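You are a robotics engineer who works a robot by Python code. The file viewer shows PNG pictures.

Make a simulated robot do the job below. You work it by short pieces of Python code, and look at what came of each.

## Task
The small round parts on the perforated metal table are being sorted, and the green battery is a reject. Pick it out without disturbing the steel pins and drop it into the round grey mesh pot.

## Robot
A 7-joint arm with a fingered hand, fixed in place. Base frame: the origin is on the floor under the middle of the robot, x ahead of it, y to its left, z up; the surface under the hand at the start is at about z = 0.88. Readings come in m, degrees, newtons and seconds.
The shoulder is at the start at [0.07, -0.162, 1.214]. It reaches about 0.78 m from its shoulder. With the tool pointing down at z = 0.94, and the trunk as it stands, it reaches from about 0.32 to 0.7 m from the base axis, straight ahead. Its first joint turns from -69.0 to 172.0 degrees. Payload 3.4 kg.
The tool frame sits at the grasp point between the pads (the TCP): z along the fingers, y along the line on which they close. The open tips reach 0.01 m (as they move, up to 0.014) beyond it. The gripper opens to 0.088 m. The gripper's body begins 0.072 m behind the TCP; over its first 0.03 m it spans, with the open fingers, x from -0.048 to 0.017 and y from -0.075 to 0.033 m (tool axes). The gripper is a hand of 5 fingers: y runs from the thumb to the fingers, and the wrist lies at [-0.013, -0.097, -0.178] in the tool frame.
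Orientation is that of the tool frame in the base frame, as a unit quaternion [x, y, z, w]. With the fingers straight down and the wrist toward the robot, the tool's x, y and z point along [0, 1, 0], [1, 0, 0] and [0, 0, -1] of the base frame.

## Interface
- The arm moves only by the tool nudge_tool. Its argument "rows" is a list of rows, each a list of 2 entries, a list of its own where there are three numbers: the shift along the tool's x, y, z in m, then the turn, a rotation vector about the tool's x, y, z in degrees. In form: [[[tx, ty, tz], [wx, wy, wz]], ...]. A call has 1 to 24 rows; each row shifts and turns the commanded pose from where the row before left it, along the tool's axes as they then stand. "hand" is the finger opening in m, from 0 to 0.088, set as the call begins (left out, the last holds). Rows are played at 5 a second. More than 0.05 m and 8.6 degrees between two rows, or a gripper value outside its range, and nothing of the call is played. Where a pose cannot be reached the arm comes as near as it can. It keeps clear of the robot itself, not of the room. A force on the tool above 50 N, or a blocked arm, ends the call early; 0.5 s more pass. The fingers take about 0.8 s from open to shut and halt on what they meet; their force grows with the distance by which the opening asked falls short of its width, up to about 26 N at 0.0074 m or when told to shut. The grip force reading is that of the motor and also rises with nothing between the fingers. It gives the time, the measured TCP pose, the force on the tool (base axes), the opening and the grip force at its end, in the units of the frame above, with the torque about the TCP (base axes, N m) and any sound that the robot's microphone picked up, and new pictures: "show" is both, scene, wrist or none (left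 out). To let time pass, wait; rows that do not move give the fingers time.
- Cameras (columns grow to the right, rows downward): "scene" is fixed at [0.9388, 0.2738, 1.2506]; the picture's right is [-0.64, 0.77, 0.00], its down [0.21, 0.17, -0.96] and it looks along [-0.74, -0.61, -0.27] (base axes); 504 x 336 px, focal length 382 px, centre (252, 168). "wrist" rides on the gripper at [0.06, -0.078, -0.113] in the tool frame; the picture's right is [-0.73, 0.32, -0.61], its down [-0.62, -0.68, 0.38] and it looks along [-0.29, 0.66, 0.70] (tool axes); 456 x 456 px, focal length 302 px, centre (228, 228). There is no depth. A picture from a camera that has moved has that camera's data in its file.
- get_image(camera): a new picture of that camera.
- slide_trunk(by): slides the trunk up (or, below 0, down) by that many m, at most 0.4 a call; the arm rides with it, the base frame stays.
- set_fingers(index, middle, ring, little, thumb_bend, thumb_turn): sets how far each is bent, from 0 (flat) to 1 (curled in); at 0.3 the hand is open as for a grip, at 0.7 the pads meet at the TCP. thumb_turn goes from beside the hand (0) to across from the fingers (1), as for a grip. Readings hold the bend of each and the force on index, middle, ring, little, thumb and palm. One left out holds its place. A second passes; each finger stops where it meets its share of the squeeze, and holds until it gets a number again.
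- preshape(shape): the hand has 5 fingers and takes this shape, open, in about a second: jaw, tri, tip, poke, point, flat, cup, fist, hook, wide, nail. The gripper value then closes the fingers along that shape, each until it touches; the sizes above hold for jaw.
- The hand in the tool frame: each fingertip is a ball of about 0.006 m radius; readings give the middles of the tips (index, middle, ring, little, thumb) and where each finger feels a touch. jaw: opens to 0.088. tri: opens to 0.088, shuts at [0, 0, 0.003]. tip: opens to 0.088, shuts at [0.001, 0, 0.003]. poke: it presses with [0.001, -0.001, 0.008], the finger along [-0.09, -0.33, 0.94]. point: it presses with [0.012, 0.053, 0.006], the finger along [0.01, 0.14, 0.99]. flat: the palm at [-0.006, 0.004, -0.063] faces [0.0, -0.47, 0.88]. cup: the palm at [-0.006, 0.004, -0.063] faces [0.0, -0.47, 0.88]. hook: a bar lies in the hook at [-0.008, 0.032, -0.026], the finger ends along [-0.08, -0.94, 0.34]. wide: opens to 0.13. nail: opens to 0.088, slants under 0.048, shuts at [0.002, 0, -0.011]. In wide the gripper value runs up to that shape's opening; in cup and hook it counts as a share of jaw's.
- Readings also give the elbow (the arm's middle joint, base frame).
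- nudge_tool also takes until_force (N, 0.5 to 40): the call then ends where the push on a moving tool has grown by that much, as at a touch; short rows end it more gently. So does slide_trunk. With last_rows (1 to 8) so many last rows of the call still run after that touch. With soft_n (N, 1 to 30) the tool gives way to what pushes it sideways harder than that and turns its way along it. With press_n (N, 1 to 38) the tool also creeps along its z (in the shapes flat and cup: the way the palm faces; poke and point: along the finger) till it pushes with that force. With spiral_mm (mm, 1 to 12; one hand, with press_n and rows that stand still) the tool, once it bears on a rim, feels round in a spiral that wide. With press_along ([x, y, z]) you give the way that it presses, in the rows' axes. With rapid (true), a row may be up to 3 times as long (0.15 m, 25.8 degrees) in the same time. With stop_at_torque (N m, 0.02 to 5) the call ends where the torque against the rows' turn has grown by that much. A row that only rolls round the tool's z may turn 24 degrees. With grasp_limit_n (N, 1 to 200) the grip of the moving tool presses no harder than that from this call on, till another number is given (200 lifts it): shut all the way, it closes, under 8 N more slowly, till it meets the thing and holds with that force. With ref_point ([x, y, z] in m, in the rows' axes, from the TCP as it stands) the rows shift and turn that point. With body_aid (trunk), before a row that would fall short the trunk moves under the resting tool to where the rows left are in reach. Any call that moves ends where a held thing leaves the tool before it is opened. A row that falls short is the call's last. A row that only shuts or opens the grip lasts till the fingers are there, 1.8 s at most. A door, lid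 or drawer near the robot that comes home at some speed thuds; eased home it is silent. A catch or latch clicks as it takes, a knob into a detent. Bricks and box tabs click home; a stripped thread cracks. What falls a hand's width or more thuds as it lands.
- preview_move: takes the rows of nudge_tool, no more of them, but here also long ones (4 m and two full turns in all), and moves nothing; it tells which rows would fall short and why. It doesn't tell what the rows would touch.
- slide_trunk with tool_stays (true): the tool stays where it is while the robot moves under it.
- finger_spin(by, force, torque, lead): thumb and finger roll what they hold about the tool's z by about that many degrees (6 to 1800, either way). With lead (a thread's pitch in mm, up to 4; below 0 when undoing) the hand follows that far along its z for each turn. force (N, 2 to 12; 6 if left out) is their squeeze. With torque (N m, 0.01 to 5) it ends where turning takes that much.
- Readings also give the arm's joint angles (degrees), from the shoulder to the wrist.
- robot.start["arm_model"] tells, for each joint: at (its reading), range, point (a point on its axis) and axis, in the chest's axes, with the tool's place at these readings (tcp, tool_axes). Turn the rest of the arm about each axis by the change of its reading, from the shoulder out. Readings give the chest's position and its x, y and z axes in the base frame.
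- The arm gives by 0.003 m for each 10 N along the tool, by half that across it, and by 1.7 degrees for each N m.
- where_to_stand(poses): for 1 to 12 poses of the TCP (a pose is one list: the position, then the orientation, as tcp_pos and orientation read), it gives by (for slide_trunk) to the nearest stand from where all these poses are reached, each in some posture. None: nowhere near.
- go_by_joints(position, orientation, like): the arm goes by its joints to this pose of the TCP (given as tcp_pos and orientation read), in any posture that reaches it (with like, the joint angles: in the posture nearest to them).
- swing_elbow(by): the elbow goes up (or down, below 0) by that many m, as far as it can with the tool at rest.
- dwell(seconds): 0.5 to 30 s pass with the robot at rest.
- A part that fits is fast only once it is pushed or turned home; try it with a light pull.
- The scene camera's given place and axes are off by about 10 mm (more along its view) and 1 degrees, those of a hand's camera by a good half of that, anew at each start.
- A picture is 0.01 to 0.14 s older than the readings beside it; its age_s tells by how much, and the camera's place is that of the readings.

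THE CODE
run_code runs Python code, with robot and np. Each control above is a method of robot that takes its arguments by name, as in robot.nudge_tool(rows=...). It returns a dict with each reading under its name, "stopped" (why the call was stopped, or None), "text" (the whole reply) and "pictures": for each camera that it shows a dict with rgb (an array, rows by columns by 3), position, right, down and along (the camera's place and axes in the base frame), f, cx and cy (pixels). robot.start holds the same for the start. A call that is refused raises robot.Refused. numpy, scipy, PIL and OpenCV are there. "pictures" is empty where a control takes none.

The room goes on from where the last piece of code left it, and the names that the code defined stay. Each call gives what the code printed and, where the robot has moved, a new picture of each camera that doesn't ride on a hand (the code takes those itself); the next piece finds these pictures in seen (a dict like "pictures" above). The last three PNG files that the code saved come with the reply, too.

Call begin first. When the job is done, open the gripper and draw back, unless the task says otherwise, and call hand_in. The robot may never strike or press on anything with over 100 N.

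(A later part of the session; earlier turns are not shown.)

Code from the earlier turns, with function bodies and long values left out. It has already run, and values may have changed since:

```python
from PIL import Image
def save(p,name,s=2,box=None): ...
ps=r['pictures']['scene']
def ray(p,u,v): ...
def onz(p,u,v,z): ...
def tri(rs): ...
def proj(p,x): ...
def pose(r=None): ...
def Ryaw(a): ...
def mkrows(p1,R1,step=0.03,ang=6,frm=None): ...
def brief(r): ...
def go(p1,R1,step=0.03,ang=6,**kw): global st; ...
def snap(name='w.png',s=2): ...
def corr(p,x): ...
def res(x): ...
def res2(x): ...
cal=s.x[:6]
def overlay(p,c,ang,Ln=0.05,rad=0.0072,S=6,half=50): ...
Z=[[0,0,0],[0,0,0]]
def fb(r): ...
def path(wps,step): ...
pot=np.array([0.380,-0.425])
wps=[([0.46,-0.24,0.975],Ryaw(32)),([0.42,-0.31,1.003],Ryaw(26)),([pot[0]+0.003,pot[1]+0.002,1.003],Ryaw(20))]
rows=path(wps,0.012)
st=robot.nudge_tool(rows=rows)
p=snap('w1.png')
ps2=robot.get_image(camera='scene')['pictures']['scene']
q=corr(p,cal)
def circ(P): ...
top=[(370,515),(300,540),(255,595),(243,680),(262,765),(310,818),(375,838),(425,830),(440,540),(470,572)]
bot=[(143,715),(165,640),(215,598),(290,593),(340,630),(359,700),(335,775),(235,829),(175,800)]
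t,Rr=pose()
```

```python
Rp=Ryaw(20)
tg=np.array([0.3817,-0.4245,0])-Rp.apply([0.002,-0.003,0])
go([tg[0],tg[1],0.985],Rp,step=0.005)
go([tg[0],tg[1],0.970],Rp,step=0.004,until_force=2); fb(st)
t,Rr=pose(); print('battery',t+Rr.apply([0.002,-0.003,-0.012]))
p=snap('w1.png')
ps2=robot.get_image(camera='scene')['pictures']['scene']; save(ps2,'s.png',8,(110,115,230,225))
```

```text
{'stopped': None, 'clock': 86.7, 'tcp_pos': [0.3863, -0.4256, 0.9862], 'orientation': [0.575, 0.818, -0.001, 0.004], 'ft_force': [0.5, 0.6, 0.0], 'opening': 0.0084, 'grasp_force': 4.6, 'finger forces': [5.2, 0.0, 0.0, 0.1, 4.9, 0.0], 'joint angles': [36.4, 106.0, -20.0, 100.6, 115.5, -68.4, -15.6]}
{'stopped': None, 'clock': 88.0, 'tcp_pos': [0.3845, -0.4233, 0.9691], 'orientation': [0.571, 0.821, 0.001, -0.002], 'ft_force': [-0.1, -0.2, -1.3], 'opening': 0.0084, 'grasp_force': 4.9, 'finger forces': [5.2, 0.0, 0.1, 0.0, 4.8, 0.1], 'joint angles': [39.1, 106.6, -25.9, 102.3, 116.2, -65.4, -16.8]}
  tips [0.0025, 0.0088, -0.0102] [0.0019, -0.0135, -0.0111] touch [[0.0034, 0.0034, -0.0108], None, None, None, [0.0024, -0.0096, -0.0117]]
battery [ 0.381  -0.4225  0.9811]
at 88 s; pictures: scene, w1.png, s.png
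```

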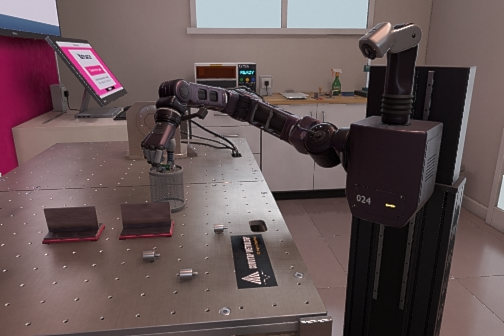

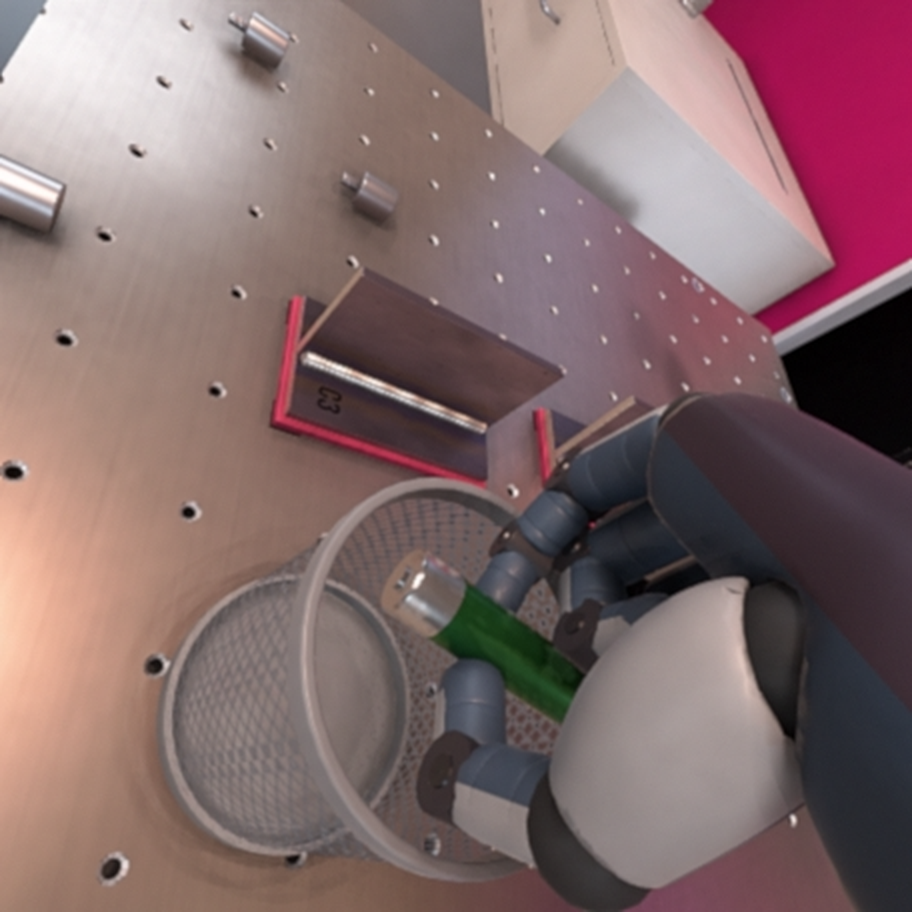

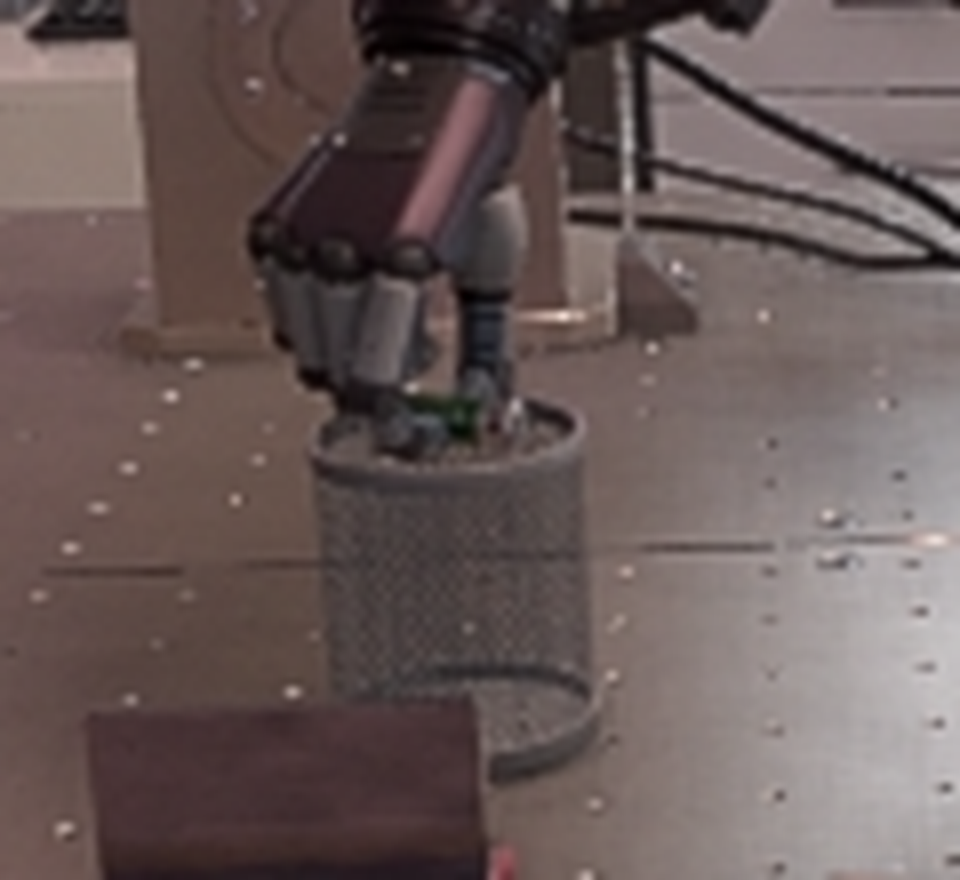

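```python
st=robot.nudge_tool(rows=[Z]*6,hand=0.024); print(st['text'])
p=snap('w1.png')
```

```text
clock: 90.0
tcp_pos: [0.3825, -0.4244, 0.9685]
orientation: [0.571, 0.821, 0.001, -0.002]
ft_force: [0.3, -0.4, 0.4]
mean force: [0.01, 0.03, 0.11]
wrist_torque: [-0.01, -0.05, 0.01]
opening: 0.0243
grasp_force: 0.1
shape: nail
bend: [0.7, 0.93, 0.95, 0.96, 0.5, 1.0]
finger forces: [0.3, 0.1, 0.0, 0.0, 0.1, 0.1]
fingertips: [[0.002, 0.0178, -0.0112], [-0.0066, -0.0032, -0.0405], [-0.0205, -0.0057, -0.0465], [-0.0288, -0.0067, -0.0522], [0.0016, -0.0191, -0.011]]
joint angles: [39.2, 106.7, -26.0, 102.2, 116.3, -65.4, -17.0]
elbow: [0.0406, -0.4602, 1.0911]
joints allow a turn about the tool's z of: [130.0, -40.0]
trunk travel left (down, up): [-0.501, 0.439]
chest position: [0.0013, -0.0027, 1.0149]
chest axes: [[1.0, 0.0, 0.0002], [0.0, 1.0, 0.0026], [-0.0002, -0.0026, 1.0]]
at 90 s; pictures: scene, w1.png
```

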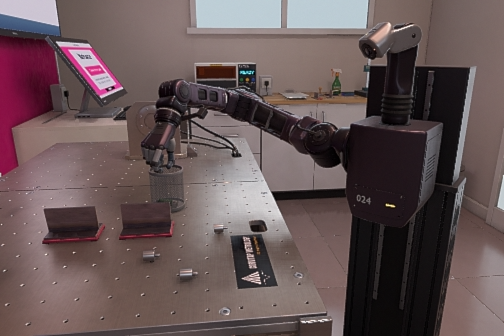

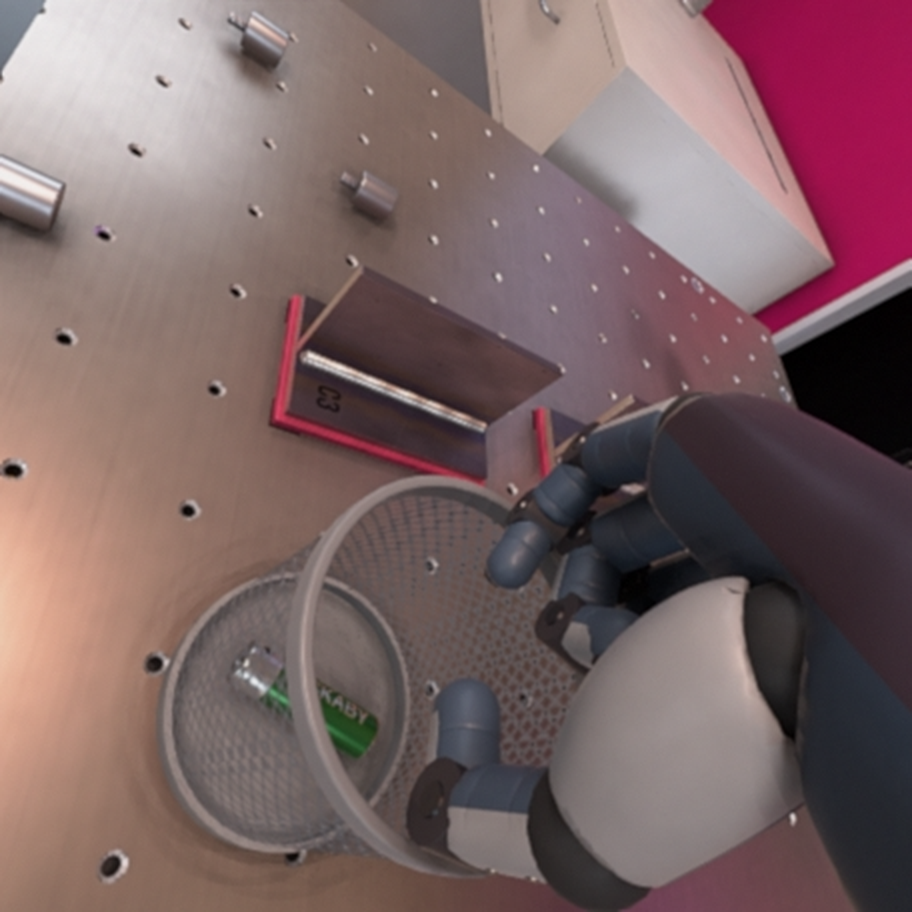

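```python
t,Rr=pose()
go([t[0],t[1],1.01],Rp,step=0.008)
st=robot.slide_trunk(by=0.15); brief(st)
st=robot.preshape(shape='jaw')
st=robot.nudge_tool(rows=[Z]*3,hand=0.088,grasp_limit_n=200)
st=robot.dwell(seconds=1.5); brief(st)
p=snap('w1.png')
ps2=robot.get_image(camera='scene')['pictures']['scene']
box=(30,150,290,320)
W=Image.new('RGB',(1040,1360))
for i,pp in enumerate((ps,ps2)): W.paste(Image.fromarray(pp['rgb']).crop(box).resize((1040,680),Image.LANCZOS),(0,680*i))
W.save('o.png')
```

```text
{'stopped': None, 'clock': 91.7, 'tcp_pos': [0.3845, -0.4236, 1.0095], 'orientation': [0.574, 0.819, 0.002, -0.002], 'ft_force': [0.7, -0.6, -0.1], 'opening': 0.0243, 'grasp_force': 0.1, 'finger forces': [0.0, 0.0, 0.0, 0.0, 0.0, 0.0], 'joint angles': [28.9, 109.8, -12.5, 97.8, 120.8, -69.0, -17.1]}
{'stopped': None, 'clock': 94.0, 'tcp_pos': [0.3847, -0.4239, 1.1591], 'orientation': [0.574, 0.819, 0.002, -0.002], 'ft_force': [-0.6, 0.2, 0.3], 'opening': 0.0243, 'grasp_force': 0.0, 'finger forces': [0.0, 0.1, 0.0, 0.0, 0.0, 0.0], 'joint angles': [28.7, 109.8, -12.2, 97.8, 120.9, -69.2, -17.0]}
{'stopped': None, 'clock': 97.2, 'tcp_pos': [0.3838, -0.4242, 1.1607], 'orientation': [0.574, 0.819, 0.002, -0.002], 'ft_force': [-0.4, 0.3, 0.6], 'opening': 0.0871, 'grasp_force': 0.1, 'finger forces': [0.0, 0.1, 0.1, 0.0, 0.1, 0.1], 'joint angles': [28.6, 109.9, -12.0, 97.8, 120.9, -69.3, -17.0]}
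at 97 s; pictures: scene, w1.png, o.png
```

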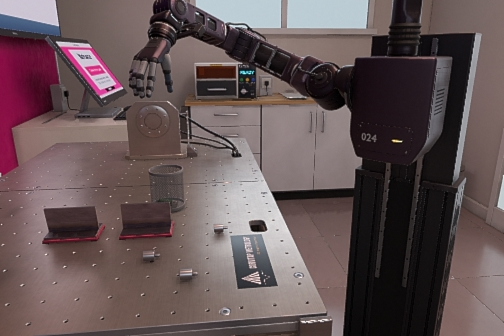

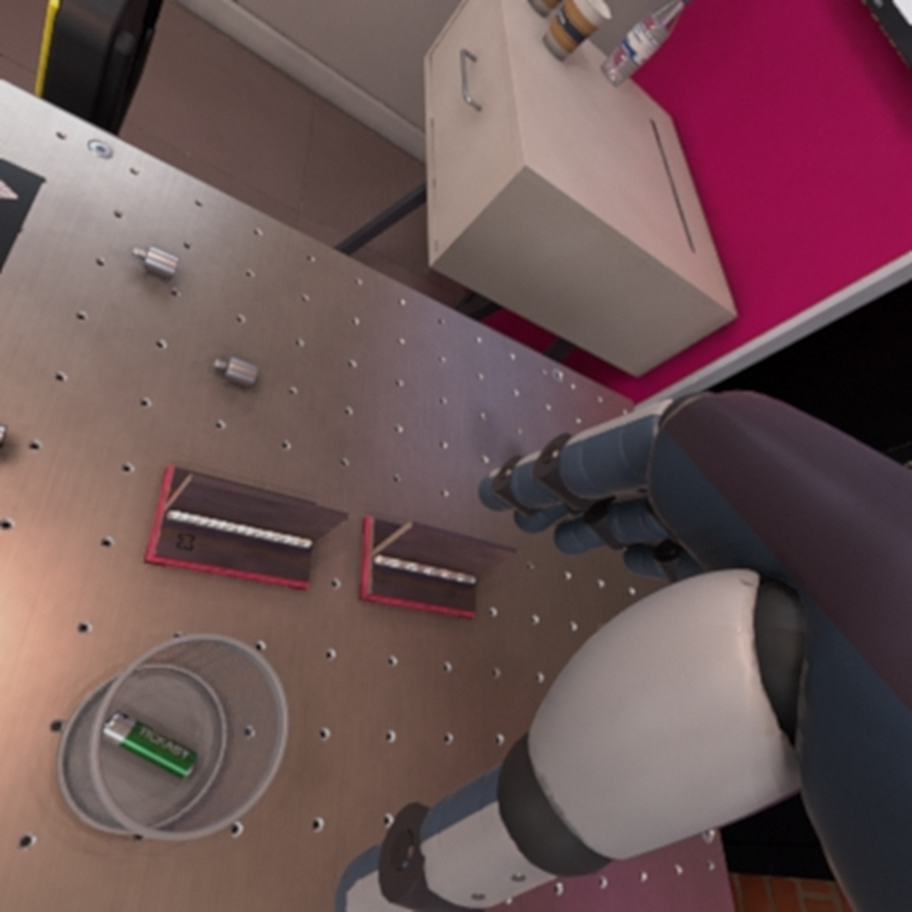

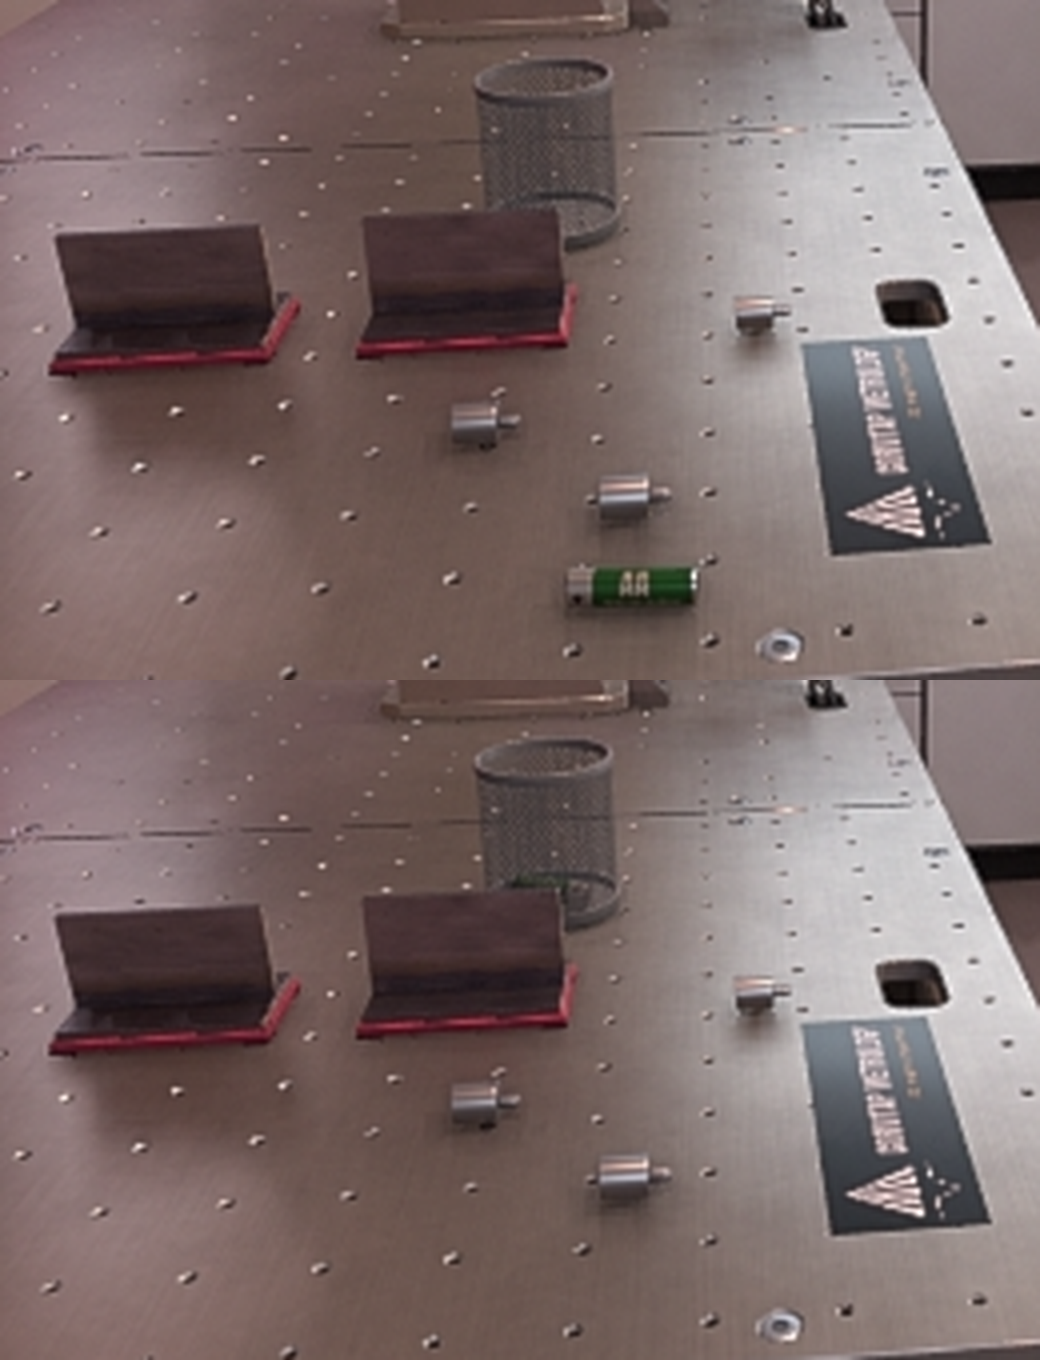

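Request:
hand_in()

```text
Handed in.
```

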